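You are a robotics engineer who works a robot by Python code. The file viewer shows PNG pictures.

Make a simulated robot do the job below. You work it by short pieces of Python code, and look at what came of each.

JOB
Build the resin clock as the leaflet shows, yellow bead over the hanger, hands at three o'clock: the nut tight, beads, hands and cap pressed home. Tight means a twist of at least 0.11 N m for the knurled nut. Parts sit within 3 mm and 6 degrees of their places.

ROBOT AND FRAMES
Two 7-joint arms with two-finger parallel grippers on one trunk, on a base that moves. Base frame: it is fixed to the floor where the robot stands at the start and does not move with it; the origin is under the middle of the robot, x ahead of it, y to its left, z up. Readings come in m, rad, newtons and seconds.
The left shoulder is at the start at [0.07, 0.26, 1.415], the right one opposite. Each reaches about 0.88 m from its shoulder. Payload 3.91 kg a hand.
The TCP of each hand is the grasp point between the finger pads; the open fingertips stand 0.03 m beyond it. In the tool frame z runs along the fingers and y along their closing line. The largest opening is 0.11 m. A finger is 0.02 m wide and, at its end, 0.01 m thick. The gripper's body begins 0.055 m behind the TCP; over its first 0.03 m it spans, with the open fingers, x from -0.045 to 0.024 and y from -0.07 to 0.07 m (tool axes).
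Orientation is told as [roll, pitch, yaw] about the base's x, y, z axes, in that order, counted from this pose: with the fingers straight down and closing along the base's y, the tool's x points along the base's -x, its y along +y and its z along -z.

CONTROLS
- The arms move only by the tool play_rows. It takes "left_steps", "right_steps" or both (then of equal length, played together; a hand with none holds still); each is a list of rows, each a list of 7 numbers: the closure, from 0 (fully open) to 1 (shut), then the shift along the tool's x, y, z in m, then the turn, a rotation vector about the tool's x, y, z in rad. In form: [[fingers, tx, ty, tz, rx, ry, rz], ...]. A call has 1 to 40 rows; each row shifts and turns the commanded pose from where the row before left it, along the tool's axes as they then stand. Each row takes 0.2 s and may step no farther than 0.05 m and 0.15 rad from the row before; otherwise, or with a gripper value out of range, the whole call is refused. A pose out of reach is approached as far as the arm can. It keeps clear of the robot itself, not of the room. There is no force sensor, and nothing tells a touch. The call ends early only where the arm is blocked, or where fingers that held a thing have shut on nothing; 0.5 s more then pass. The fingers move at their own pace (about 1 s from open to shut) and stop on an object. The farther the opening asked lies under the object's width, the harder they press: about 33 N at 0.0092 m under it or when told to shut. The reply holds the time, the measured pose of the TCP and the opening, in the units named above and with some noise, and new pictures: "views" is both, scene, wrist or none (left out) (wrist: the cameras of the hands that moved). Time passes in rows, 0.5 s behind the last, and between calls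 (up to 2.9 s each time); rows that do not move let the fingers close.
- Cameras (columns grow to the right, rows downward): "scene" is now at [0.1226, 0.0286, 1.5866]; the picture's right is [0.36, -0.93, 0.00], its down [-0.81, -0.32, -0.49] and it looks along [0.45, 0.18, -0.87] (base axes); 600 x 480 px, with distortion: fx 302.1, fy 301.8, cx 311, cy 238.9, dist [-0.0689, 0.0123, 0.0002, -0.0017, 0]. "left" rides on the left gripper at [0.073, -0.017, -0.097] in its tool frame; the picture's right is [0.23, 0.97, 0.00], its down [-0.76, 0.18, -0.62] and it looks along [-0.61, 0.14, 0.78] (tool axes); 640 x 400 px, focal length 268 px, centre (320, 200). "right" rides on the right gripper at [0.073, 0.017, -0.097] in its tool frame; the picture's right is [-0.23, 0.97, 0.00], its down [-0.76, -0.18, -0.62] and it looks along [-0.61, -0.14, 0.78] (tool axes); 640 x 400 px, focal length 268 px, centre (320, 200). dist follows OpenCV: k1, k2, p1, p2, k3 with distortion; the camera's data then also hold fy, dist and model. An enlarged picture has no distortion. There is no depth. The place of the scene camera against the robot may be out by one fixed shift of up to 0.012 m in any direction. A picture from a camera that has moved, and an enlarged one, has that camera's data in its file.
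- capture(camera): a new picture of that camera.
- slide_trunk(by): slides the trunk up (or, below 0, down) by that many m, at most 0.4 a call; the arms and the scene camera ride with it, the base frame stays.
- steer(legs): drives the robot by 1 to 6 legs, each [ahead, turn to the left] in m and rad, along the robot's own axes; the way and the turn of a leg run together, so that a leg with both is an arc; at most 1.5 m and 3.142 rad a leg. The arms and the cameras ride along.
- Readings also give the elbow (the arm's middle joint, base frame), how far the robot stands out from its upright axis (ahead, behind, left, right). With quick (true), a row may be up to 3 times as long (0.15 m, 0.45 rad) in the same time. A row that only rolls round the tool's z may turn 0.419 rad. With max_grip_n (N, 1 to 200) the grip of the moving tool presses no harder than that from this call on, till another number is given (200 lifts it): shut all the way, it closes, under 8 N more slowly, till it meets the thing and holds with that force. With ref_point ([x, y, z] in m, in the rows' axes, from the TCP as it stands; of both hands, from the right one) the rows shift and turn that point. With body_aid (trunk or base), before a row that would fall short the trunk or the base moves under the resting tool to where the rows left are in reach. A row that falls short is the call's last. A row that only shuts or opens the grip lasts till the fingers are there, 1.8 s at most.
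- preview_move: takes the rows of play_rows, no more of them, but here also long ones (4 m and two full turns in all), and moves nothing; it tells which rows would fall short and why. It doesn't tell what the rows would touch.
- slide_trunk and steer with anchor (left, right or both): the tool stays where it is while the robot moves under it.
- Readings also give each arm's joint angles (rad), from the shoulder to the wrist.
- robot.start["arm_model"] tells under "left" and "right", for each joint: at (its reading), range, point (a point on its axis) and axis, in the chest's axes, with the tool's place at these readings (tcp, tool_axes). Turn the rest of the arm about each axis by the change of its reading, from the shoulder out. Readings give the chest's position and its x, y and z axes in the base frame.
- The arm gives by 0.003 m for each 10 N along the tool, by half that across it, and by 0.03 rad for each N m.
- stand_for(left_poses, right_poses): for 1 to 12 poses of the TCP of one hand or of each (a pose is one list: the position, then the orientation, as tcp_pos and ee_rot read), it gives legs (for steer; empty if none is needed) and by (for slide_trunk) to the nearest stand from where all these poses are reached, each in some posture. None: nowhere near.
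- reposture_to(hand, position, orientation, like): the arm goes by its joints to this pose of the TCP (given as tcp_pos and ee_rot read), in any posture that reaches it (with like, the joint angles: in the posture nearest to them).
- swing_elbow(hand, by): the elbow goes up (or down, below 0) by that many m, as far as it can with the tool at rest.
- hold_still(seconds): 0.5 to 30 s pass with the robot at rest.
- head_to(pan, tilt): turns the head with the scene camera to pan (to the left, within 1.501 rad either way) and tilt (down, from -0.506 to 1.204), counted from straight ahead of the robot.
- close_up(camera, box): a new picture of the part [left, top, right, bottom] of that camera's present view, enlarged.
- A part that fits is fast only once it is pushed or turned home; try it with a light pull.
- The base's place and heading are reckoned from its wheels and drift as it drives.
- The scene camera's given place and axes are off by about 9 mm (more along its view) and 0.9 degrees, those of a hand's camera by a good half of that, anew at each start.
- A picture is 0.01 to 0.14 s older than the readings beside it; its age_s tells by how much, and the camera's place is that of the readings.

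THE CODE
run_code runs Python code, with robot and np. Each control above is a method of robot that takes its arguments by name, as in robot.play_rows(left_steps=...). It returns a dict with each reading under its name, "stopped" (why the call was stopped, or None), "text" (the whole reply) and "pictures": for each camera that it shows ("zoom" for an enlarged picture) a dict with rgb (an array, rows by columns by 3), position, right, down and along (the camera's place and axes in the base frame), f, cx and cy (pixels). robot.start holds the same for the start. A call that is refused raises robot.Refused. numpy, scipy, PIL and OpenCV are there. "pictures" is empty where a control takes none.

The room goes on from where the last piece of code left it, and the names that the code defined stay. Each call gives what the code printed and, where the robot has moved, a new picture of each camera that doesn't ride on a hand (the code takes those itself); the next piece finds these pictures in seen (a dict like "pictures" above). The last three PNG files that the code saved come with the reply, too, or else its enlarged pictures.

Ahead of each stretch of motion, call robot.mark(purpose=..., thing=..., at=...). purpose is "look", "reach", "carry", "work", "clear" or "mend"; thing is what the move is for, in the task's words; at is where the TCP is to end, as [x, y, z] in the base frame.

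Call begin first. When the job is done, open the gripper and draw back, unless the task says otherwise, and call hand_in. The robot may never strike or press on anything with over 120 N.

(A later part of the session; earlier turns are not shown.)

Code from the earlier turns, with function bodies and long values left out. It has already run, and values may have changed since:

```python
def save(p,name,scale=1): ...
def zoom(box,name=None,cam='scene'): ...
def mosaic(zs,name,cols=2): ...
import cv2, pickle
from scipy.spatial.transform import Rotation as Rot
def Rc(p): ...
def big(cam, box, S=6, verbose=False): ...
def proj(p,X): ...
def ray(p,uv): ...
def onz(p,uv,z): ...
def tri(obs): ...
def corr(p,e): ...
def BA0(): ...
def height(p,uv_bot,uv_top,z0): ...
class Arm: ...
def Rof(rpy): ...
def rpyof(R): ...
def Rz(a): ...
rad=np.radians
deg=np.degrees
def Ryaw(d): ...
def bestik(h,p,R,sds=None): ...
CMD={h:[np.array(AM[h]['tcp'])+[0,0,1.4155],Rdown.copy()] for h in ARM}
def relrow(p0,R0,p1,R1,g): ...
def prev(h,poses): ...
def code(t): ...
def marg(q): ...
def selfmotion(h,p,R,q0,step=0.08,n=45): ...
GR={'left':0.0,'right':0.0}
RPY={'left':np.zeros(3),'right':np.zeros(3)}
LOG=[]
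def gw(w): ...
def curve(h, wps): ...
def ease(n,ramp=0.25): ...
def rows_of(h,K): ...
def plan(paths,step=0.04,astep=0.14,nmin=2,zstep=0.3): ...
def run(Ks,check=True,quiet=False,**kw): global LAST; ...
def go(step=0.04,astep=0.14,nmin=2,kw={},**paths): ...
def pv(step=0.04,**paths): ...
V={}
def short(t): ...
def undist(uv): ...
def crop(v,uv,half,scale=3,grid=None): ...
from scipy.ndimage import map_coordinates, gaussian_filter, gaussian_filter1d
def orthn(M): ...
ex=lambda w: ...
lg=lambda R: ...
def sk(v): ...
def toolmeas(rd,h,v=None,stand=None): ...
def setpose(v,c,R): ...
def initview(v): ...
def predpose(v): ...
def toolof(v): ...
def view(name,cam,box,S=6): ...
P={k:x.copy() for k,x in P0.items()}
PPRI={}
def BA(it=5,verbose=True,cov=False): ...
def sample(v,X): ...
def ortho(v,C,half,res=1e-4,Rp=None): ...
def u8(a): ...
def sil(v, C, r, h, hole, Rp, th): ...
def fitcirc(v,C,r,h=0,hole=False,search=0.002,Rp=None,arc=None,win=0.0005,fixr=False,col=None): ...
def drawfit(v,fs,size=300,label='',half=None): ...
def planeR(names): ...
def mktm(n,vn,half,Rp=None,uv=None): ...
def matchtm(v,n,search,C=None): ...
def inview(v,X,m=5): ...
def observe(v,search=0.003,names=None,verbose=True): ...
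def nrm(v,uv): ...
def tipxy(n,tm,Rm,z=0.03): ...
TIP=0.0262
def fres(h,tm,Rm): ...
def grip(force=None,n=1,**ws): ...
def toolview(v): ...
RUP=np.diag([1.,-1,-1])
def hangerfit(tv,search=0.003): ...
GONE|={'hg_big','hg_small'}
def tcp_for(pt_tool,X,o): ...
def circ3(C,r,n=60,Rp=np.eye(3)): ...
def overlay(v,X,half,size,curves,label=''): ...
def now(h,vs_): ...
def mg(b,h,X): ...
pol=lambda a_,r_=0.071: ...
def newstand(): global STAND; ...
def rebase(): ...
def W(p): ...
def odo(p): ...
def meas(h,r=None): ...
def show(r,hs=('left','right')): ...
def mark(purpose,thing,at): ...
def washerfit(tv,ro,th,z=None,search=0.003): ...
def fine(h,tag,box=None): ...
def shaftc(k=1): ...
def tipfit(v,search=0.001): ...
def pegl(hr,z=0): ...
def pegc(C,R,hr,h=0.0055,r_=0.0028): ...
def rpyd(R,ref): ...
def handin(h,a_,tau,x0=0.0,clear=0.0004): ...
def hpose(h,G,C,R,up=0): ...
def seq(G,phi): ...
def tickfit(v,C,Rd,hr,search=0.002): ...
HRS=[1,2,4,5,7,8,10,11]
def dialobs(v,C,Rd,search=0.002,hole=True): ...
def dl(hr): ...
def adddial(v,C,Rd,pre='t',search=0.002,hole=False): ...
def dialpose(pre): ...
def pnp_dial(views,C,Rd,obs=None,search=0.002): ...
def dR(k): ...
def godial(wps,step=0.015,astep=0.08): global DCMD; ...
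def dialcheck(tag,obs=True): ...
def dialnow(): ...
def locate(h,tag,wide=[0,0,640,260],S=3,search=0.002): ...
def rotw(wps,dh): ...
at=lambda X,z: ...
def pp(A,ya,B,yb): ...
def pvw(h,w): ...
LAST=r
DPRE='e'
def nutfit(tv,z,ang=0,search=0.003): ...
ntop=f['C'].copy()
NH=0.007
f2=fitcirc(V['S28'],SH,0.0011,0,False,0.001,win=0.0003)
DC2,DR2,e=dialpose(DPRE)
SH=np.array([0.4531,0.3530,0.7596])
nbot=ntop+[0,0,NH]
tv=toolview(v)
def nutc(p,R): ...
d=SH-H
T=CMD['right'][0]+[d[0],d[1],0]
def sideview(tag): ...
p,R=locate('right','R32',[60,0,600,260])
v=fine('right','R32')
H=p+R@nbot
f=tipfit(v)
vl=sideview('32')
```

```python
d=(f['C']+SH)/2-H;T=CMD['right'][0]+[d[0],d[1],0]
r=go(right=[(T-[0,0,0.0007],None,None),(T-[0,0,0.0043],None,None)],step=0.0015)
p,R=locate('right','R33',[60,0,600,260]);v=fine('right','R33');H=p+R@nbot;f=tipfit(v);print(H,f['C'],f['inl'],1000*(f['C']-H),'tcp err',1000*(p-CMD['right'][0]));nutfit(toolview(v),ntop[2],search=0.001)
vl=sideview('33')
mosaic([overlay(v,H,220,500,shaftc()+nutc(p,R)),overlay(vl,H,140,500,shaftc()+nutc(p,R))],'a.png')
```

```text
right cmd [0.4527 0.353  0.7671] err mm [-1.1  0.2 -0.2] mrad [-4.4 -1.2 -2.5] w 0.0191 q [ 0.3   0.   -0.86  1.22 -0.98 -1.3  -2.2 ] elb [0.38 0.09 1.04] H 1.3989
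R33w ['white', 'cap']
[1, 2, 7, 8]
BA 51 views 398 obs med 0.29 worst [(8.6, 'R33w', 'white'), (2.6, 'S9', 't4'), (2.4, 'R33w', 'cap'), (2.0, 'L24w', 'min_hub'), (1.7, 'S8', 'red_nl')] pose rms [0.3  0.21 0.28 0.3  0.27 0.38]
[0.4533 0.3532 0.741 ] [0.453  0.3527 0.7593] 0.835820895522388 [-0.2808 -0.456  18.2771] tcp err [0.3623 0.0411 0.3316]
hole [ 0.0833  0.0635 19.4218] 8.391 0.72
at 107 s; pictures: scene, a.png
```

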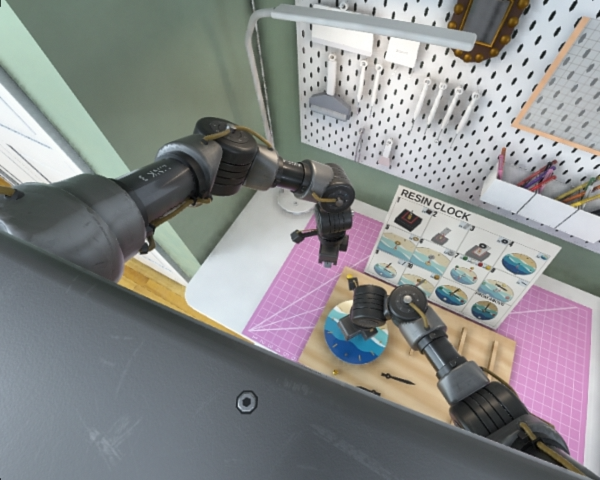

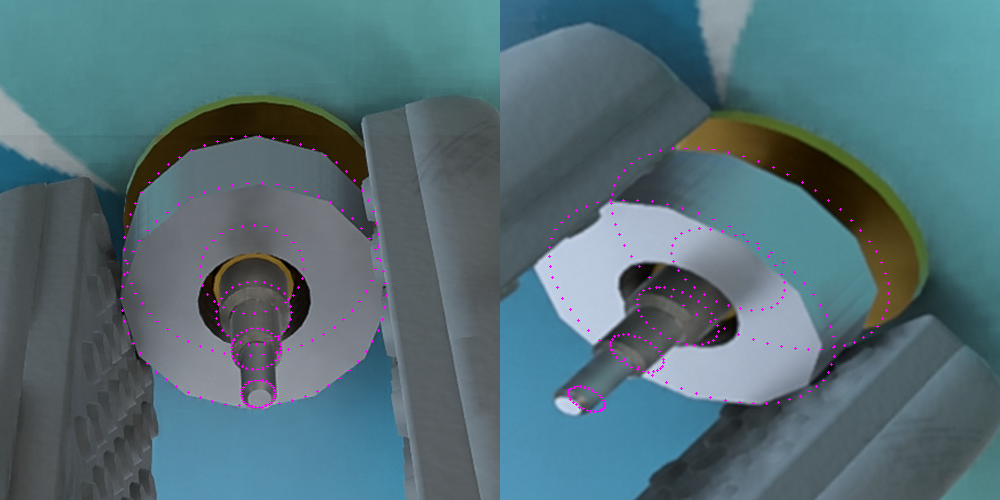

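```python
for hr in HRS: V['R33w']['obs'].pop('e'+str(hr),None)
BA(verbose=False)
def dialrel(h,tag,box=[60,20,600,260],S=3,static=True):
    global DC2,DR2
    v=view(tag+'w',h,box,S=S)
    if static: observe(v,0.002,verbose=False);BA(3,verbose=False)
    C,Rd,k,e=pnp_dial([v],DC2,DR2,search=0.004)
    C,Rd,k,e=pnp_dial([v],C,Rd,search=0.001)
    p,R=toolof(v);print(tag,'dial',C,Rot.from_matrix(Rd).as_euler('xyz',degrees=True),k,round(e,1),list(v['obs']))
    DC2=np.r_[C[:2],0.7365];DR2=Rz(np.arctan2(Rd[1,0],Rd[0,0]));return p,R,C,Rd
def nutstate(tag):
    p,R,C,Rd=dialrel('right','R'+tag)
    print('nut bottom in dial',1000*Rd.T@(p+R@nbot-C),'tcp err',1000*(p-CMD['right'][0]))
    return p,R,C,Rd
C,Rd,k,e=pnp_dial([V['R33w']],DC2,DR2,search=0.003);p,R=toolof(V['R33w']);print(1000*Rd.T@(p+R@nbot-C),C)
r=go(right=[(CMD['right'][0]+[0.0008,0,-0.002],None,None)],step=0.0012)
p,R,C,Rd=nutstate('34');v=fine('right','R34');vl=sideview('34');nutfit(toolview(v),ntop[2],search=0.001)
mosaic([overlay(v,p+R@nbot,220,500,nutc(p,R)),overlay(vl,p+R@nbot,140,500,nutc(p,R))],'a.png')
```

```text
[-0.1418 -0.0575  5.2116] [0.4526 0.3531 0.7358]
right cmd [0.4535 0.353  0.7651] err mm [-1.1  0.1  1.2] mrad [-4.3  2.7 -1.2] w 0.0191 q [ 0.3   0.   -0.86  1.21 -0.97 -1.3  -2.2 ] elb [0.38 0.09 1.04] H 1.3993
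R34 dial [0.4527 0.3531 0.7357] [ 0.0976 -0.1    10.9182] [[1, 2, 7, 8]] 0.4 ['white', 'cap']
nut bottom in dial [-0.0061  0.1202  4.433 ] tcp err [-0.941   0.0783  1.4742]
hole [-0.6338 -0.0551 19.4218] 8.439 0.68
at 108 s; pictures: scene, a.png
```

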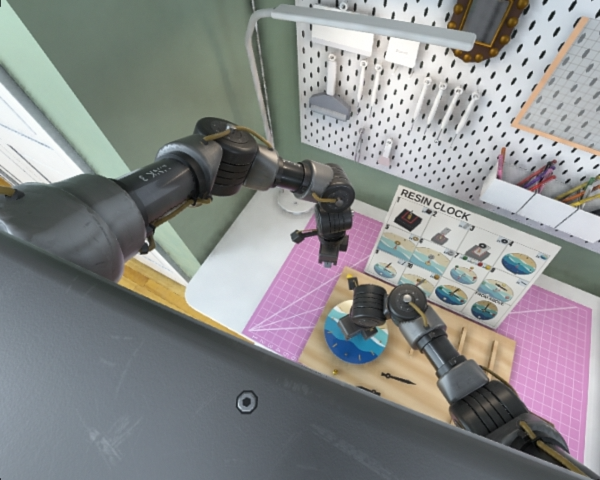

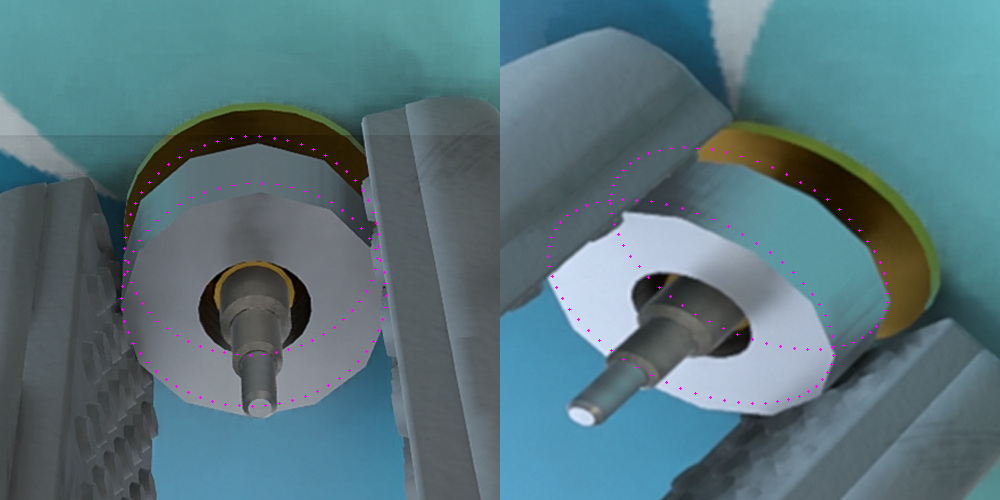

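```python
def nutpoly(tv,z0=0.019,C0=(0,0)):
    # nut top face (12-gon) in the tool frame: centre, height (from its size) and angle of the flats
    C=np.array([C0[0],C0[1],z0]);f=fitcirc(tv,C,0.0042,0,True,0.003,RUP,arc=[(-125,125)]);C=f['C']
    th=rad(np.r_[np.arange(-60,61,1.5),np.arange(120,165,1.5),np.arange(215,241,1.5)]);s=np.arange(0.0090,0.0107,2e-5)
    nr=np.outer(np.cos(th),RUP[:,0])+np.outer(np.sin(th),RUP[:,1]);pr=sample(tv,C+s[None,:,None]*nr[:,None])
    g=np.linalg.norm(gaussian_filter1d(pr,2.5,axis=1,order=1),axis=2);rr=s[g.argmax(1)];best=None
    for a0 in np.arange(-15,15,0.25):
        m=1/np.cos((th-rad(a0)+np.pi/12)%(np.pi/6)-np.pi/12);A=np.c_[m,np.cos(th),np.sin(th)];w=np.ones(len(th))
        for _ in range(5):
            x=np.linalg.lstsq(A*w[:,None],rr*w,rcond=None)[0];e=rr-A@x;w=1/np.sqrt(1+(e/4e-5)**2)
        c=np.sum(np.log1p((e/4e-5)**2))
        if best is None or c<best[0]: best=(c,a0,x)
    return C+best[2][1]*RUP[:,0]+best[2][2]*RUP[:,1],best[2][0],best[1],best[0]/len(th)
c0,ap0,a0,q=nutpoly(toolview(V['R31']),ntop[2]);print(c0,ap0,a0,q)
def nutrel(tag,p,R,C,Rd):
    tv=toolview(V['R'+tag]);c,ap,a_,q=nutpoly(tv,ntop[2]);cam=tv['position']
    # on the dial's axis
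    Cd,Nz=R.T@(C-p),R.T@Rd[:,2];d=c-cam;t=np.linalg.lstsq(np.c_[d,-Nz],Cd-cam,rcond=None)[0]
    c2=cam+d*ap0/ap
    print(tag,'nut top above dial: by axis',round(1000*t[1],2),'by size',np.round(1000*Rd.T@(p+R@c2-C),2),'in tool',np.round(1000*c2,2),'flat angle',a_,round(q,2),'tips above dial',round(1000*(Cd[2]-TIP),2))
nutrel('34',p,R,C,Rd)
mark('work','knurled nut',CMD['right'][0])
r=go(right=[(CMD['right'][0],155,None)])
p,R,C,Rd=nutstate('35');v=fine('right','R35');vl=sideview('35');nutrel('35',p,R,C,Rd)
mosaic([overlay(v,p+R@nbot,220,500,nutc(p,R)),overlay(vl,p+R@nbot,140,500,[])],'a.png')
```

```text
[0.0002 0.0001 0.0194] 0.009671852261797885 0.0 0.7231088937655014
34 nut top above dial: by axis 12.56 by size [-0.23 -0.16 12.14] in tool [-0.18  0.03 18.71] flat angle 0.25 0.6 tips above dial 4.66
right cmd [0.4535 0.353  0.7651] err mm [-0.3 -0.1  0.7] mrad [-1.7  0.7  1.1] w 0.0191 q [ 0.11 -0.04 -0.72  1.33 -0.28 -1.44 -1.42] elb [0.31 0.09 1.03] H 1.3994
R35 dial [0.4532 0.3533 0.7357] [-0.0395 -0.1788 10.7875] [[4, 5, 10, 11]] 0.5 ['min_hub', 'hour_hub', 'cap']
nut bottom in dial [ 0.0254 -0.5062  4.0229] tcp err [-0.3999 -0.0082  0.9994]
35 nut top above dial: by axis 11.86 by size [-0.15 -0.39 12.14] in tool [ 0.01  0.08 18.31] flat angle 0.75 0.16 tips above dial 4.24
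at 110 s; pictures: scene, a.png
```

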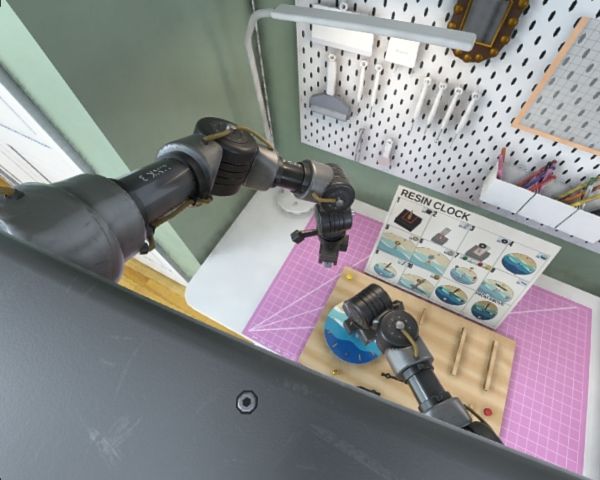

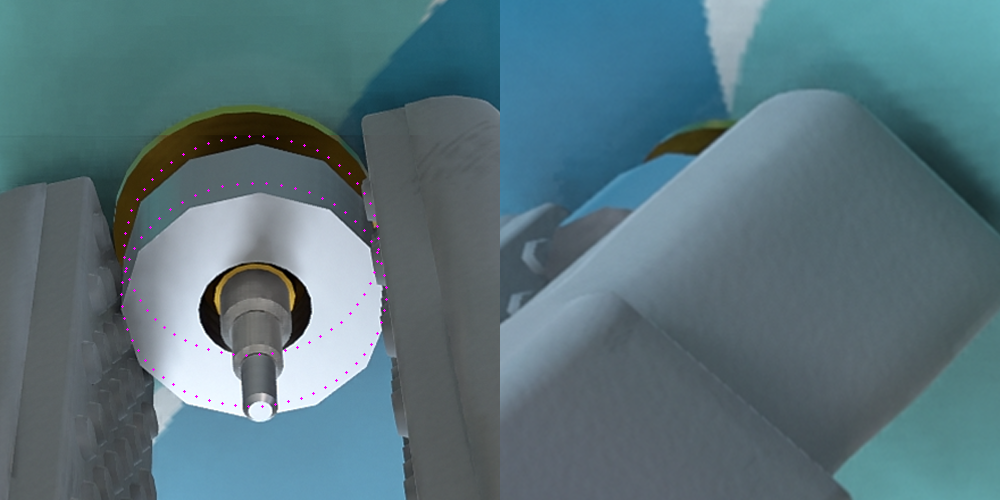

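```python
def nutdepth(tag,Nz=None):
    tv=toolview(V['R'+tag]);cam=tv['position'];c,ap,a_,q=nutpoly(tv,ntop[2]);c2=cam+(c-cam)*ap0/ap
    Nz=np.array([0,0,-1.]) if Nz is None else Nz;best=None
    for h_ in (0.011,0.0125,0.014,0.0155):
        X=c2+h_*Nz;d=RUP.T@(X-cam);aa=deg(np.arctan2(d[1],d[0]))
        f=fitcirc(tv,X,0.0012,0,False,0.0007,RUP,arc=[(aa-100,aa+100)],win=0.0002,fixr=True)
        if best is None or f['inl']*np.sqrt(f['g'])>best['inl']*np.sqrt(best['g']): best=f
    t=np.linalg.lstsq(np.c_[best['C']-cam,-Nz],c2-cam,rcond=None)[0]
    print(tag,'tip above nut top',round(1000*t[1],2),'nut in tool',np.round(1000*c2,2),'flat',a_,round(q,2),round(best['inl'],2));return t[1],c2,a_
for t in ('33','34','35'): nutdepth(t)
r=go(right=[(CMD['right'][0],-45,None)]);print([l for l in r['text'].split('\n') if 'allow' in l])
p,R,C,Rd=nutstate('36');v=fine('right','R36',[275,125,381,225]);vl=sideview('36');nutrel('36',p,R,C,Rd);nutdepth('36')
mosaic([overlay(v,p+R@nbot,220,500,[]),overlay(vl,p+R@nbot,140,500,[])],'a.png')
```

```text
33 tip above nut top 11.99 nut in tool [ 0.08  0.05 19.4 ] flat 0.25 0.78 0.78
34 tip above nut top 12.01 nut in tool [-0.17  0.04 18.7 ] flat 0.25 0.6 0.79
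35 tip above nut top 12.21 nut in tool [ 0.01  0.08 18.31] flat 0.75 0.16 0.97
right cmd [0.4535 0.353  0.7651] err mm [-0.5  0.5  0.7] mrad [-0.6  4.1 -5.1] w 0.0191 q [ 0.05 -0.13 -0.74  1.31  0.42 -1.43  1.4 ] elb [0.28 0.11 1.03] H 1.3997
["right joints allow a turn about the tool's z of: [0.0, -6.283]"]
R36 dial [0.4536 0.3534 0.7358] [ 0.016   0.0554 10.8942] [[2, 4, 5, 7, 10, 11]] 0.6 ['min_hub', 'hour_hub', 'cap']
nut bottom in dial [-0.6473  0.2528  3.2803] tcp err [-0.4213  0.3408  0.3451]
36 nut top above dial: by axis 11.08 by size [-0.51  0.09 11.51] in tool [ 0.04  0.05 18.19] flat angle 0.5 0.38 tips above dial 3.5
36 tip above nut top 12.72 nut in tool [ 0.04  0.05 18.19] flat 0.5 0.38 0.84
at 114 s; pictures: scene, a.png
```

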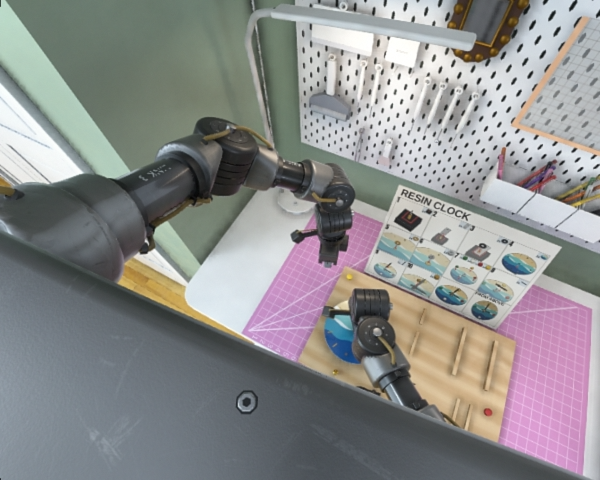

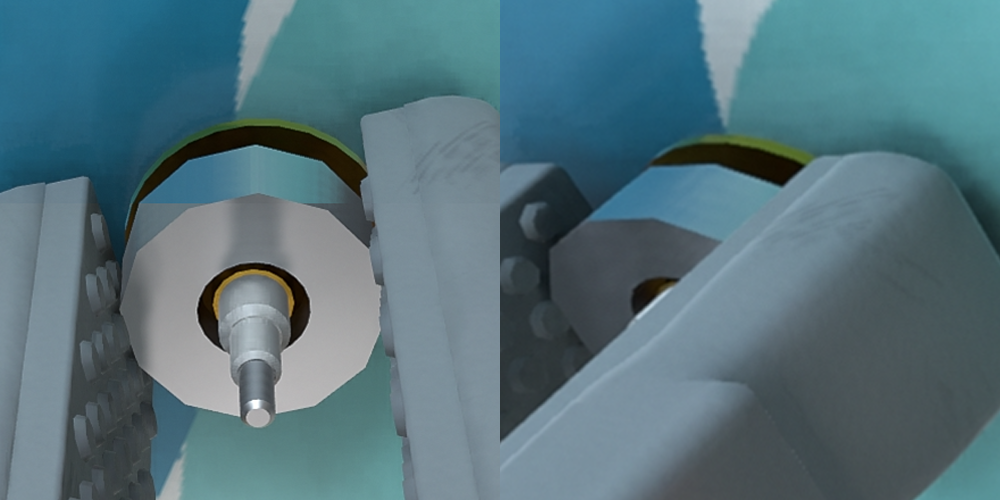

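```python
def roll(h,y1,zstep=0.4):
    return plan({h:[(CMD[h][0],y1,None)]},zstep=zstep)
for y in (315,285,255):
    print(y,pvw('right',[(CMD['right'][0],y,0.028),(CMD['right'][0],-45,None)]))
def stroke(y0,y1,force=15):
    h='right';p=CMD[h][0].copy();o=RPY[h].copy();K=[np.r_[p,o,gw(0.028)]]
    def seg(a_,b_,g,mx):
        n=2
        while np.abs(np.diff(np.r_[0,ease(n,0.15)])).max()*abs(rad(b_-a_))>mx: n+=1
        return [np.r_[p,o[:2],a_+(b_-a_)*s,g] for s in ease(n,0.15)]
    K+=seg(o[2],y0,gw(0.028),0.41)+[np.r_[p,o[:2],y0,1.0]]
    run({h:np.array(K)},max_grip_n=force)
    return run({h:np.array(seg(y0,y1,1.0,0.36))})
```

```text
315 ('ok', None)
285 ('ok', None)
255 ('ok', None)
at 114 s; pictures: scene
```

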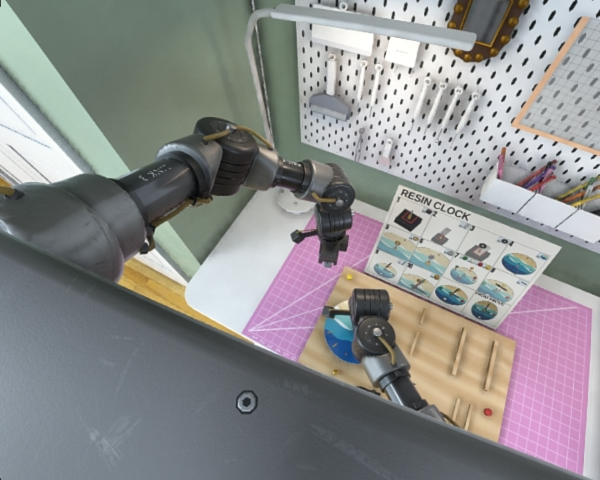

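```python
r=stroke(315,-45);print(r['time_s'])
p,R,C,Rd=nutstate('37');v=fine('right','R37',[275,125,381,225]);nutrel('37',p,R,C,Rd);nutdepth('37')
mosaic([overlay(v,p+R@nbot,220,500,[])],'a.png',1)
```

```text
right cmd [0.4535 0.353  0.7651] err mm [-1.  -0.1 -2. ] mrad [-2.2 -3.2 -4.7] w 0.0193 q [ 0.88 -0.04 -1.97  1.2  -0.98 -0.52 -2.42] elb [0.52 0.15 1.15] H 1.3989
right cmd [0.4535 0.353  0.7651] err mm [ 0.4  0.5 -1. ] mrad [-1.2  3.4  0.6] w 0.0191 q [ 0.05 -0.13 -0.74  1.31  0.42 -1.42  1.39] elb [0.28 0.11 1.03] H 1.3988
124.7
R37 dial [0.4531 0.3531 0.7367] [0.0545 0.5209 8.6856] [[4, 5, 10, 11]] 0.2 ['min_hub', 'hour_hub', 'cap']
nut bottom in dial [-0.2649  0.1279  1.5773] tcp err [-0.4725 -0.022  -0.4356]
37 nut top above dial: by axis 9.67 by size [-0.3   0.14 10.06] in tool [ 0.23  0.05 17.94] flat angle 6.0 0.47 tips above dial 1.8
37 tip above nut top 13.95 nut in tool [ 0.23  0.05 17.94] flat 6.0 0.47 0.85
at 125 s; pictures: scene, a.png
```

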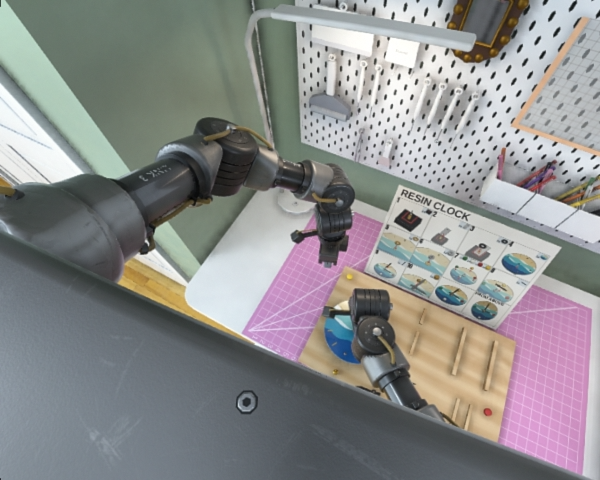

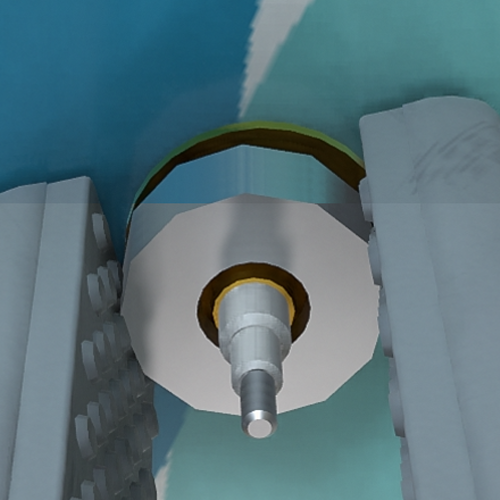

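```python
vl=view('L37w','left',[0,100,320,300],S=4);observe(vl,0.002);vs=view('S37','scene',[300,285,400,385]);observe(vs,0.002);BA()
C,Rd,k,e=pnp_dial([vl,vs,V['R37w']],DC2,DR2);print(C,Rot.from_matrix(Rd).as_euler('xyz',degrees=True),k,e)
C0_,Rd0,k,e=pnp_dial([V['L28w'],V['S28'],V['R31w']],np.array([0.4536,0.3536,0.7363]),Rz(rad(10.8)));print(C0_,Rot.from_matrix(Rd0).as_euler('xyz',degrees=True),k,e)
nutrel('37',p,R,C,Rd)
v6=zoom([290,130,370,180],cam='right')
mosaic([cv2.resize(vl['rgb'],None,fx=0.6,fy=0.6),v6],'a.png')
print(LAST['text'])
```

```text
L37w ['white']
S37 ['cap']
BA 57 views 407 obs med 0.29 worst [(2.6, 'S9', 't4'), (2.1, 'L24w', 'min_hub'), (1.7, 'S8', 'red_nl'), (1.6, 'S8', 'red_fl'), (1.5, 'S1', 'post_l')] pose rms [0.28 0.21 0.28 0.28 0.35 0.37]
[0.4533 0.353  0.7364] [-0.045   0.2816  8.7812] [[1, 5, 7, 10, 11], [], [4, 5, 10, 11]] 4.949748003304251
[0.4535 0.3532 0.7359] [ 0.078  -0.0765 10.8915] [[1, 2, 4, 5, 7, 10, 11], [1, 2, 8, 10, 11], [1, 2, 7, 8]] 2.0424042494147443
37 nut top above dial: by axis 9.68 by size [-0.41  0.28 10.34] in tool [ 0.25  0.07 17.92] flat angle 6.0 0.46 tips above dial 2.06
time_s: 124.7
left_tcp_pos: [0.5658, 0.5198, 0.8255]
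left_ee_rot: [-0.004, 0.001, -1.071]
left_width: 0.03
left_joint angles: [1.096, 0.19, -1.899, 1.162, -1.007, -0.267, 1.211]
left_elbow: [0.4321, 0.666, 1.2176]
right_tcp_pos: [0.4622, 0.3492, 0.7655]
right_ee_rot: [-0.004, 0.001, -0.799]
right_width: 0.0191
right_joint angles: [0.049, -0.131, -0.737, 1.307, 0.424, -1.421, 1.388]
right_elbow: [0.2834, 0.1123, 1.0272]
right joints allow a turn about the tool's z of: [0.0, -6.283]
trunk travel left (down, up): [-0.91, 0.03]
robot x, y, heading: [0.1287, 0.265, 0.265]
stands out: [0.571, 0.284, 0.383, 0.324]
chest position: [0.1263, 0.2686, 1.3988]
chest axes: [[0.9652, 0.2614, -0.0003], [-0.2614, 0.9652, 0.0001], [0.0003, 0.0, 1.0]]
head pan, tilt: [0.372, 1.063]
at 125 s; pictures: a.png
```

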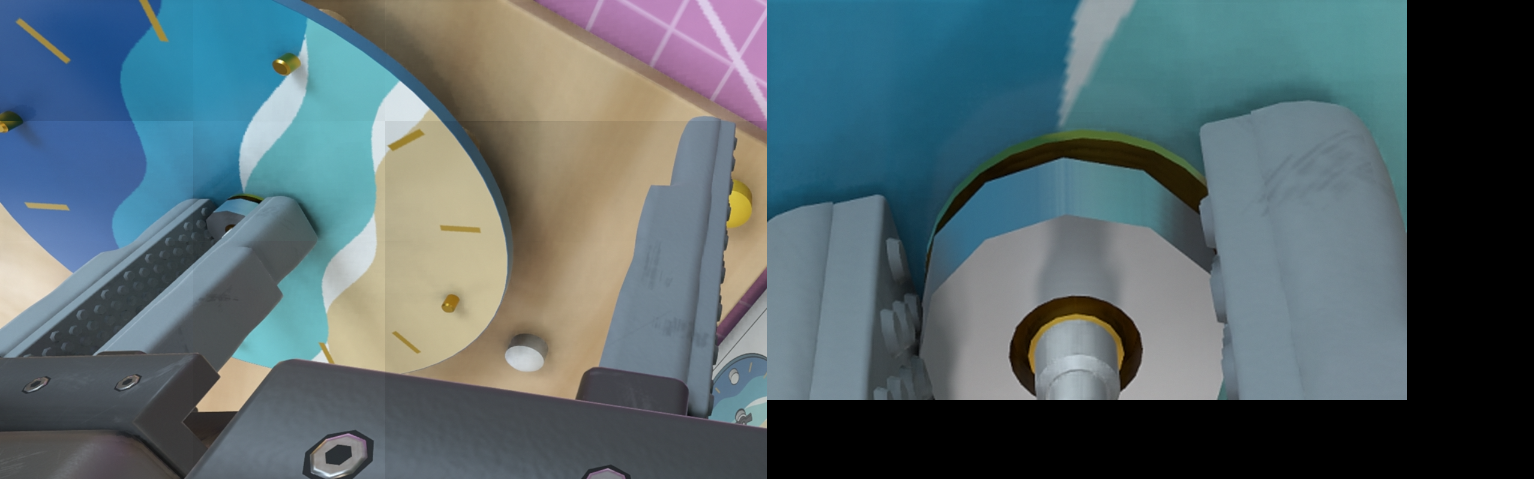

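```python
for c,rd in LOG[-5:]: print(rd['right_joint angles'],rd['right_ee_rot'],rd['right_width'])
r=grip(right=0.028);print(r['right_joint angles'],r['right_ee_rot'])
p,R,C,Rd=nutstate('38');v=fine('right','R38',[275,125,381,225]);nutrel('38',p,R,C,Rd);nutdepth('38')
print([deg(rpyof(toolof(V[n])[1]))[2] for n in ('R36w','R37w','R38w')])
vl=sideview('38')
mosaic([overlay(v,p+R@nbot,220,600,[]),overlay(vl,p+R@nbot,140,600,[])],'a.png')
```

```text
[0.298, 0.003, -0.86, 1.211, -0.974, -1.295, -2.204] [-0.001, -0.005, -2.022] 0.0191
[0.108, -0.045, -0.723, 1.328, -0.283, -1.436, -1.424] [0.002, 0.0, 2.692] 0.0191
[0.049, -0.127, -0.742, 1.314, 0.417, -1.428, 1.405] [-0.003, 0.003, -0.805] 0.0191
[0.876, -0.042, -1.972, 1.201, -0.976, -0.522, -2.417] [0.001, -0.005, -0.805] 0.0193
[0.049, -0.131, -0.737, 1.307, 0.424, -1.421, 1.388] [-0.004, 0.001, -0.799] 0.0191
right cmd [0.4535 0.353  0.7651] err mm [ 0.1  0.4 -0.5] mrad [-0.5  4.7  0.8] w 0.0282 q [ 0.05 -0.13 -0.74  1.31  0.42 -1.42  1.39] elb [0.28 0.11 1.03] H 1.3988
[0.049, -0.131, -0.737, 1.309, 0.424, -1.424, 1.388] [-0.004, 0.003, -0.799]
R38 dial [0.4532 0.3531 0.7358] [0.0151 0.0896 8.8093] [[2, 4, 5, 7, 10, 11]] 0.6 ['min_hub', 'hour_hub', 'cap']
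nut bottom in dial [-0.1267  0.3915  3.3661] tcp err [-0.2185  0.208   0.4554]
38 nut top above dial: by axis 9.71 by size [-0.34  0.17 10.17] in tool [ 0.2  -0.27 19.62] flat angle 6.0 0.32 tips above dial 3.59
38 tip above nut top 13.94 nut in tool [ 0.2  -0.27 19.62] flat 6.0 0.32 0.76
[np.float64(-45.28962986751807), np.float64(-44.967016781565285), np.float64(-44.96310540012072)]
at 126 s; pictures: scene, a.png
```

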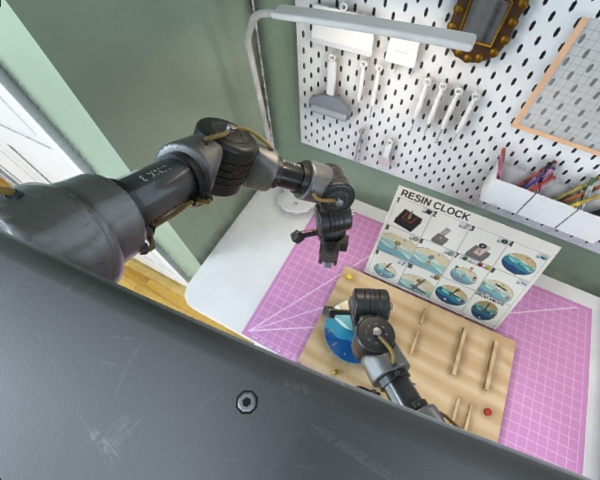

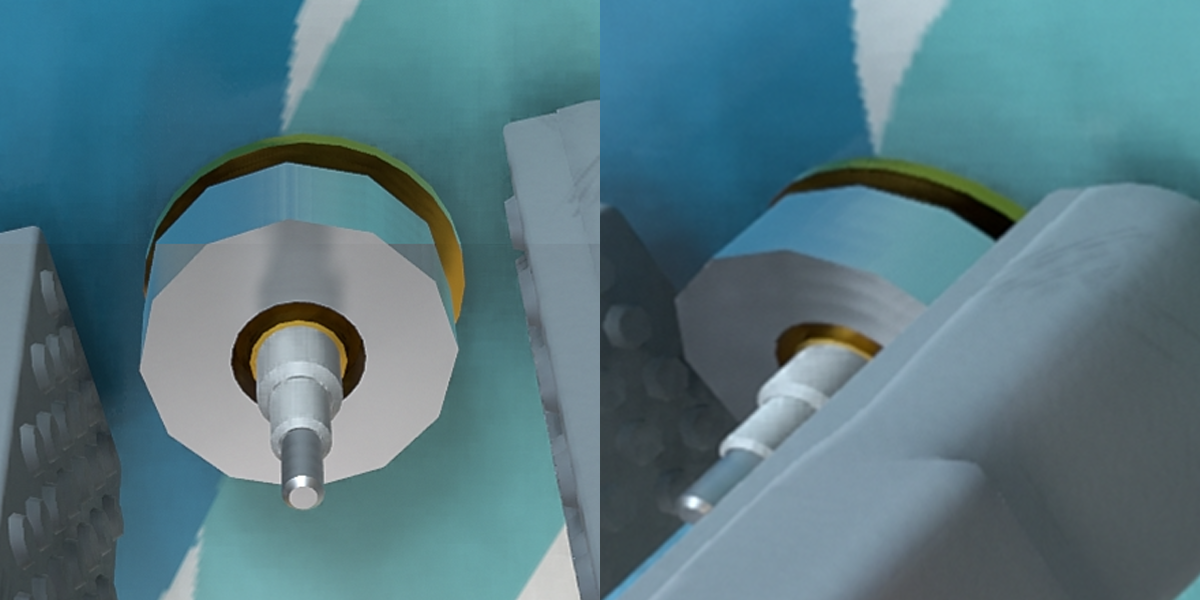

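```python
def rewind(y0):
    h='right';p=CMD[h][0].copy();o=RPY[h].copy();n=2
    while np.abs(np.diff(np.r_[0,ease(n,0.15)])).max()*abs(rad(y0-o[2]))>0.41: n+=1
    return run({h:np.array([np.r_[p,o[:2],o[2]+(y0-o[2])*s,GR[h]] for s in ease(n,0.15)])})
r=rewind(261)
p,R,C,Rd=nutstate('39');v=fine('right','R39',[275,125,381,225]);nutrel('39',p,R,C,Rd);_,c2,fa=nutdepth('39')
d=R@np.array([c2[0],c2[1],0]);tips=(R.T@(C-p))[2]-TIP;print(d,tips)
```

```text
right cmd [0.4535 0.353  0.7651] err mm [-1.7 -1.5 -0. ] mrad [-1.4 -2.2 -2.7] w 0.0282 q [ 0.74  0.02 -1.68  1.18 -1.08 -0.71 -1.67] elb [0.5  0.12 1.12] H 1.3993
R39 dial [0.4531 0.353  0.7359] [ 0.1251 -0.0965  8.844 ] [[1, 2, 4, 7, 8]] 0.6 ['white', 'cap']
nut bottom in dial [-1.9651 -1.023   2.9013] tcp err [-2.3817 -1.5079  0.1501]
39 nut top above dial: by axis 9.92 by size [-0.03  0.05  9.97] in tool [ 1.83  1.56 19.35] flat angle 0.25 0.15 tips above dial 3.12
39 tip above nut top 14.12 nut in tool [ 1.83  1.56 19.35] flat 0.25 0.15 0.64
[ 0.0018  0.0016 -0.    ] 0.0031170360088024623
at 129 s; pictures: scene, 1044_zoom.png, 1045_zoom.png, 1046_zoom.png
```

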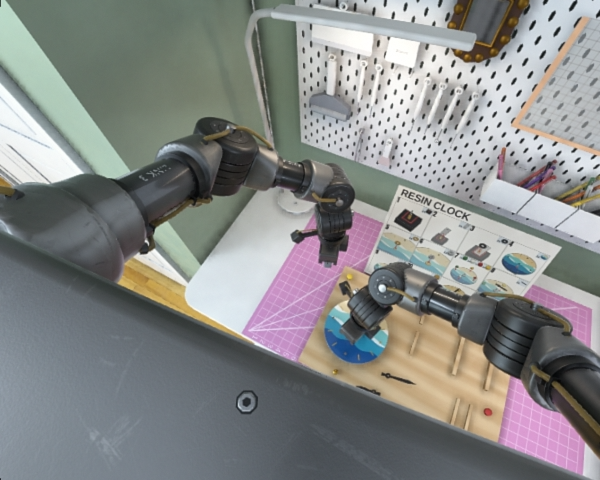

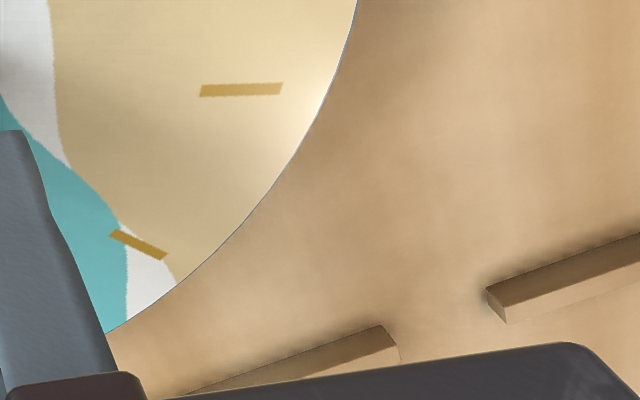

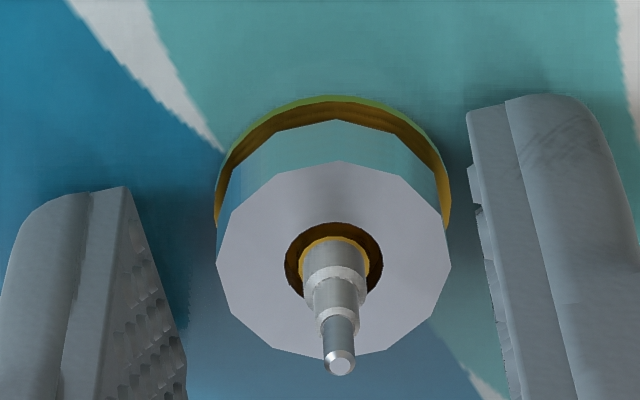

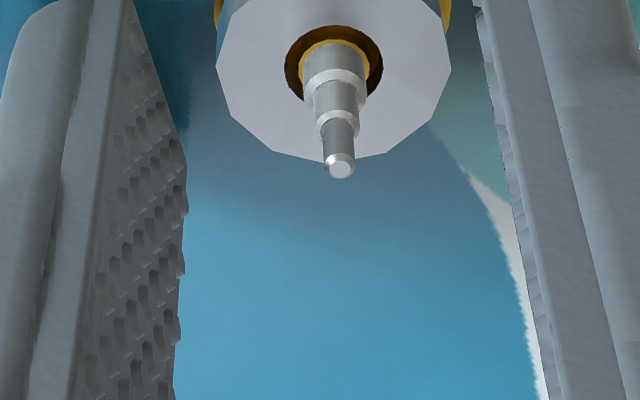

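```python
def screw(d,up,y1,pend,force=15,pitch=0.00125,extra=0.0003,astep=0.148):
    h='right';y0=RPY[h][2];p0=CMD[h][0]+[d[0],d[1],up]
    run({h:np.array([np.r_[p0,0,0,y0,GR[h]],np.r_[p0,0,0,y0,1.0]])},max_grip_n=force)
    def c(s):
        a_=(y0-y1)*s;b=min(1,a_/35);q=p0+(np.r_[pend[:2],p0[2]]-p0)*b;q[2]-=pitch*a_/360+extra*b
        return np.r_[q,0,0,y0-a_,1.0]
    return run(plan({h:c},astep=astep))
r=screw(d,0.0040-tips,-39,[0.4534,0.3528])
p,R,C,Rd=nutstate('40');v=fine('right','R40',[275,125,381,225]);nutrel('40',p,R,C,Rd);nutdepth('40');vl=sideview('40');print(r['right_joint angles'],r['right_ee_rot'])
mosaic([overlay(v,p+R@nbot,220,500,[]),overlay(vl,p+R@nbot,140,500,[])],'a.png')
```

```text
right cmd [0.4554 0.3546 0.766 ] err mm [-1.6 -0.1  0.8] mrad [-2.3 -1.  -1.8] w 0.0187 q [ 0.74  0.01 -1.68  1.18 -1.08 -0.7  -1.67] elb [0.5  0.13 1.12] H 1.3993
right cmd [0.4534 0.3528 0.7647] err mm [-0.4 -0.1 -0.1] mrad [ 2.4  2.  -1.3] w 0.0181 q [ 0.05 -0.12 -0.74  1.32  0.36 -1.43  1.34] elb [0.28 0.11 1.03] H 1.3985
R40 dial [0.4535 0.3521 0.7362] [0.4712 0.2662 8.6534] [[4, 5, 10, 11]] 0.2 ['min_hub', 'hour_hub', 'cap']
nut bottom in dial [-1.3833  1.2643  2.9432] tcp err [-1.1503  0.0555  0.9391]
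40 nut top above dial: by axis 8.6 by size [-0.27  0.05  8.87] in tool [-1.44  0.04 20.5 ] flat angle 7.25 0.86 tips above dial 3.17
40 tip above nut top 15.11 nut in tool [-1.44  0.04 20.5 ] flat 7.25 0.86 0.88
[0.047, -0.117, -0.738, 1.323, 0.365, -1.426, 1.344] [0.0, 0.003, -0.696]
at 141 s; pictures: scene, a.png
```

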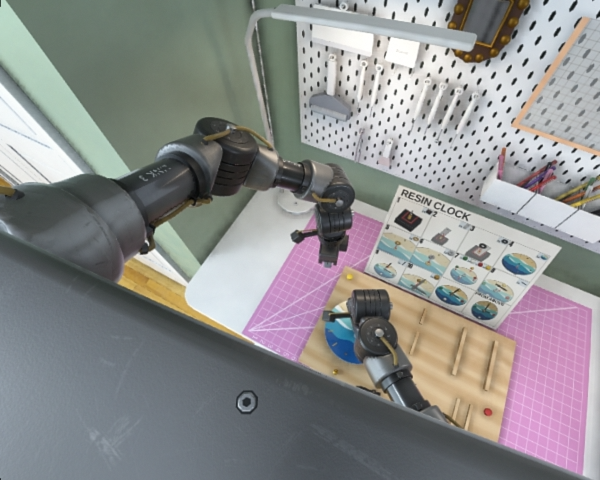

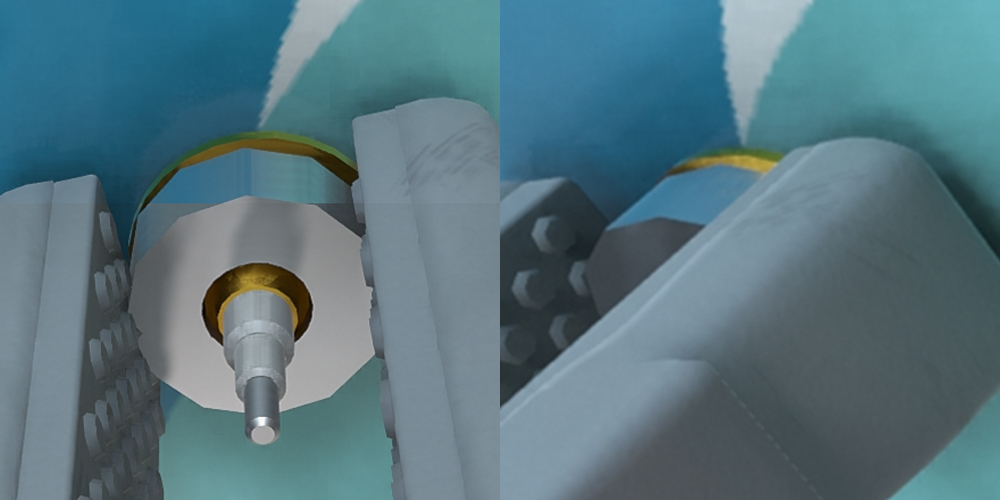

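```python
r=grip(right=0.028)
r=rewind(178.25)
def nutall(tag,img=False):
    p,R,C,Rd=nutstate(tag);v=fine('right','R'+tag,[275,125,381,225]);nutrel(tag,p,R,C,Rd);dep,c2,fa=nutdepth(tag)
    yh=rpyd(R,RPY['right'][2])[2];yd=deg(np.arctan2(Rd[1,0],Rd[0,0]))
    print('cmd yaw',RPY['right'][2],'hand lag mrad',round(1000*rad(yh-RPY['right'][2]),1),'dial',round(yd,2),'nut vs dial mod30',round((yh+fa-yd)%30,2))
    mosaic([overlay(v,p+R@c2,220,400,[])],'a.png',1)
    return p,R,C,Rd,c2,fa
p,R,C,Rd,c2,fa=nutall('41')
d=R@np.array([c2[0],c2[1],0]);tips=(R.T@(C-p))[2]-TIP;print(d,tips)
```

```text
right cmd [0.4534 0.3528 0.7647] err mm [ 0.1 -1.3  2. ] mrad [-2.  -0.2 -5.3] w 0.0281 q [ 0.05 -0.11 -0.75  1.32  0.37 -1.43  1.35] elb [0.29 0.11 1.03] H 1.4009
right cmd [0.4534 0.3528 0.7647] err mm [-0.9 -0.3  1.3] mrad [-2.7 -0.1  2.9] w 0.0281 q [ 0.5   0.04 -1.2   1.16 -1.13 -1.04 -0.62] elb [0.44 0.1  1.07] H 1.4007
R41 dial [0.4534 0.3526 0.7368] [ 0.141  -0.2448  8.7462] [[4, 7, 10, 11]] 0.3 ['min_hub', 'hour_hub']
nut bottom in dial [-0.8274 -0.2741  2.4542] tcp err [-1.0384 -0.4278  1.0614]
41 nut top above dial: by axis 8.78 by size [ 0.17 -0.22  9.15] in tool [ 1.19 -0.14 19.72] flat angle -0.25 0.24 tips above dial 2.67
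41 tip above nut top 15.01 nut in tool [ 1.19 -0.14 19.72] flat -0.25 0.24 0.91
cmd yaw 178.25 hand lag mrad 3.2 dial 8.75 nut vs dial mod30 19.44
[ 0.0012  0.0001 -0.    ] 0.002670297551456039
at 145 s; pictures: scene, a.png
```

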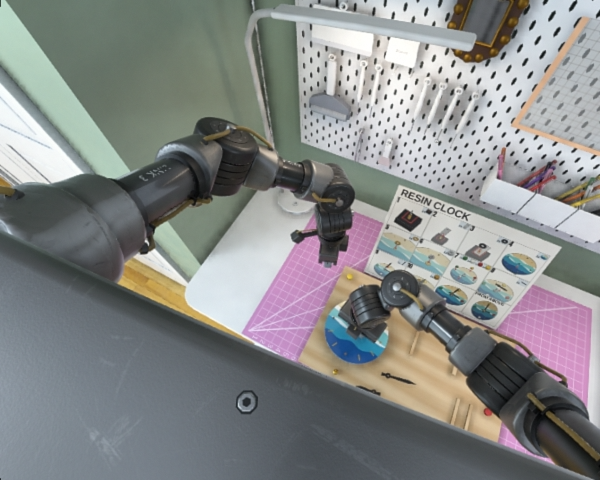

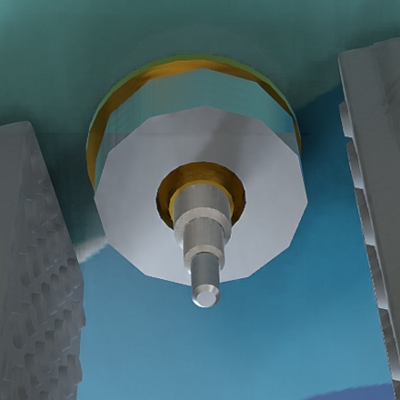

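```python
pe=CMD['right'][0]+0.6*d
r=screw(d,0.0002,108,pe,force=25,extra=0.0002)
p,R,C,Rd,c2,fa=nutall('42')
```

```text
right cmd [0.4546 0.3529 0.7649] err mm [-0.9  0.   1.2] mrad [0.8 1.5 1.5] w 0.0181 q [ 0.5   0.04 -1.2   1.16 -1.12 -1.03 -0.62] elb [0.44 0.1  1.07] H 1.4007
right cmd [0.4541 0.3529 0.7644] err mm [ 0.  -0.7  1. ] mrad [ 0.5 -0.1 -2.5] w 0.0185 q [ 0.27  0.   -0.82  1.23 -0.89 -1.32  0.08] elb [0.37 0.09 1.04] H 1.4007
R42 dial [0.4533 0.3529 0.736 ] [0.028  0.0001 8.4681] [[1, 5, 7, 11]] 0.4 ['white', 'yellow', 'cap']
nut bottom in dial [-0.0649 -0.6132  2.4258] tcp err [-0.8194 -0.3272  0.4313]
42 nut top above dial: by axis 8.69 by size [-0.16 -0.02  8.72] in tool [-0.36  0.05 20.12] flat angle -0.25 0.41 tips above dial 2.65
42 tip above nut top 15.4 nut in tool [-0.36  0.05 20.12] flat -0.25 0.41 0.91
cmd yaw 108.0 hand lag mrad -1.8 dial 8.47 nut vs dial mod30 9.18
at 149 s; pictures: scene, a.png
```

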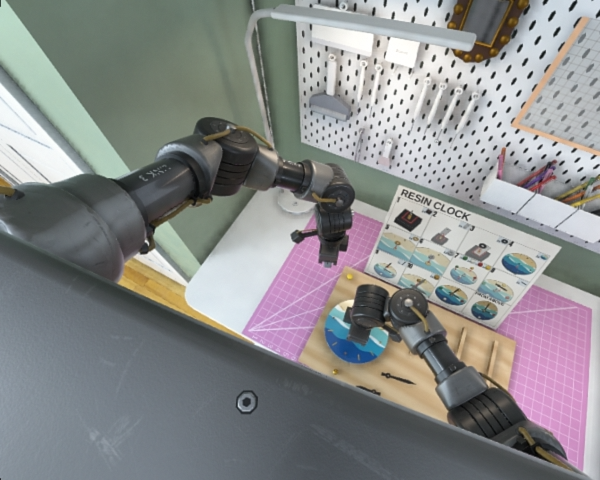

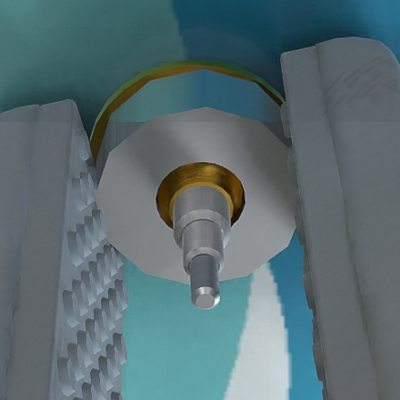

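```python
r=go(right=[(CMD['right'][0]-[0,0,0.00015],63,None)],astep=0.14)
p,R,C,Rd,c2,fa=nutall('43')
```

```text
right cmd [0.4541 0.3529 0.7643] err mm [-0.8 -0.5  0.9] mrad [-1.   2.4 -3. ] w 0.0185 q [ 0.16 -0.03 -0.73  1.29 -0.55 -1.41  0.44] elb [0.33 0.09 1.03] H 1.4008
R43 dial [0.4534 0.3537 0.7363] [-0.1403  0.1694  8.1847] [[1, 2, 7, 8]] 0.4 ['white']
nut bottom in dial [-0.6239 -0.49    2.2985] tcp err [-1.0419  0.441   0.747 ]
43 nut top above dial: by axis 8.28 by size [-0.35 -0.07  8.73] in tool [-0.27  0.08 19.99] flat angle -0.5 0.73 tips above dial 2.52
43 tip above nut top 15.46 nut in tool [-0.27  0.08 19.99] flat -0.5 0.73 1.0
cmd yaw 63.0 hand lag mrad -2.5 dial 8.18 nut vs dial mod30 24.17
at 150 s; pictures: scene, a.png
```

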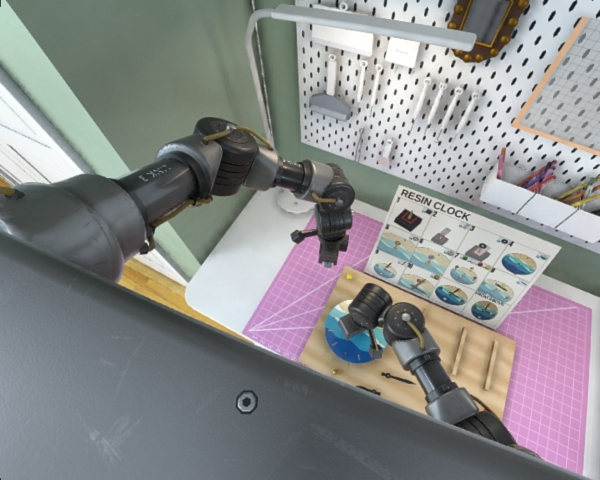

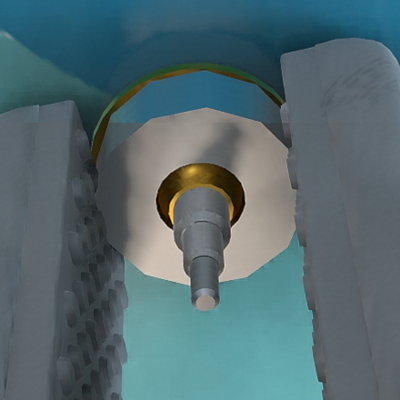

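```python
r=go(right=[(CMD['right'][0]-[0,0,0.0001],28,None)],astep=0.14)
p,R,C,Rd,c2,fa=nutall('44')
```

```text
right cmd [0.4541 0.3529 0.7642] err mm [-0.9  0.8  1.3] mrad [-3.7  3.3  5. ] w 0.0185 q [ 0.1  -0.05 -0.72  1.32 -0.24 -1.44  0.75] elb [0.31 0.09 1.03] H 1.4008
R44 dial [0.4537 0.3537 0.7367] [-0.2635  0.0652  7.0381] [[2, 4, 7, 8, 10]] 0.5 []
nut bottom in dial [-0.9099 -0.0833  2.259 ] tcp err [-0.9676  0.8567  1.2625]
44 nut top above dial: by axis 8.06 by size [-0.5   0.1   8.78] in tool [-0.2   0.08 19.9 ] flat angle -0.5 0.61 tips above dial 2.48
44 tip above nut top 15.47 nut in tool [-0.2   0.08 19.9 ] flat -0.5 0.61 1.0
cmd yaw 28.0 hand lag mrad 4.9 dial 7.04 nut vs dial mod30 20.74
at 152 s; pictures: scene, a.png
```

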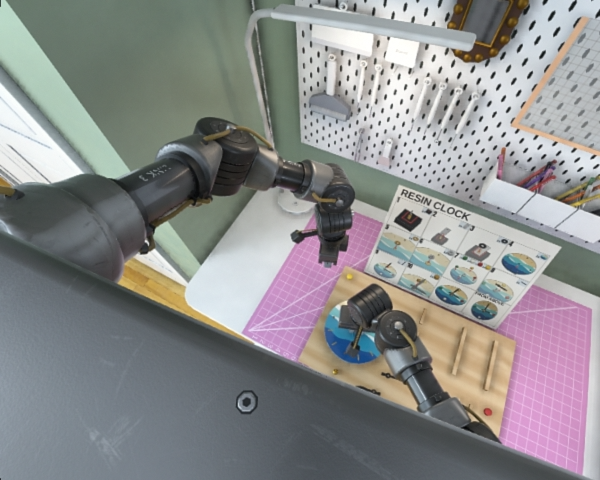

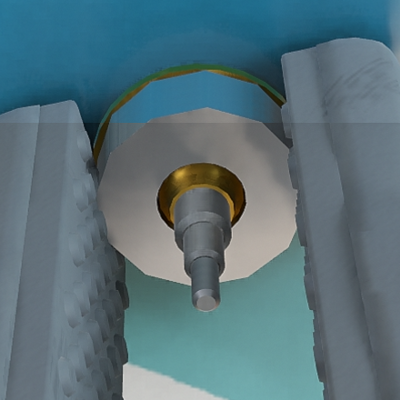

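```python
c=np.array([0.4531,0.3529,0.7205])
ims=[u8(ortho(V[n],c,0.04,1e-4,Rz(rad(11.0)))) for n in ('S15','L1')]
mosaic(ims,'a.png')
```

```text
at 152 s; pictures: a.png
```

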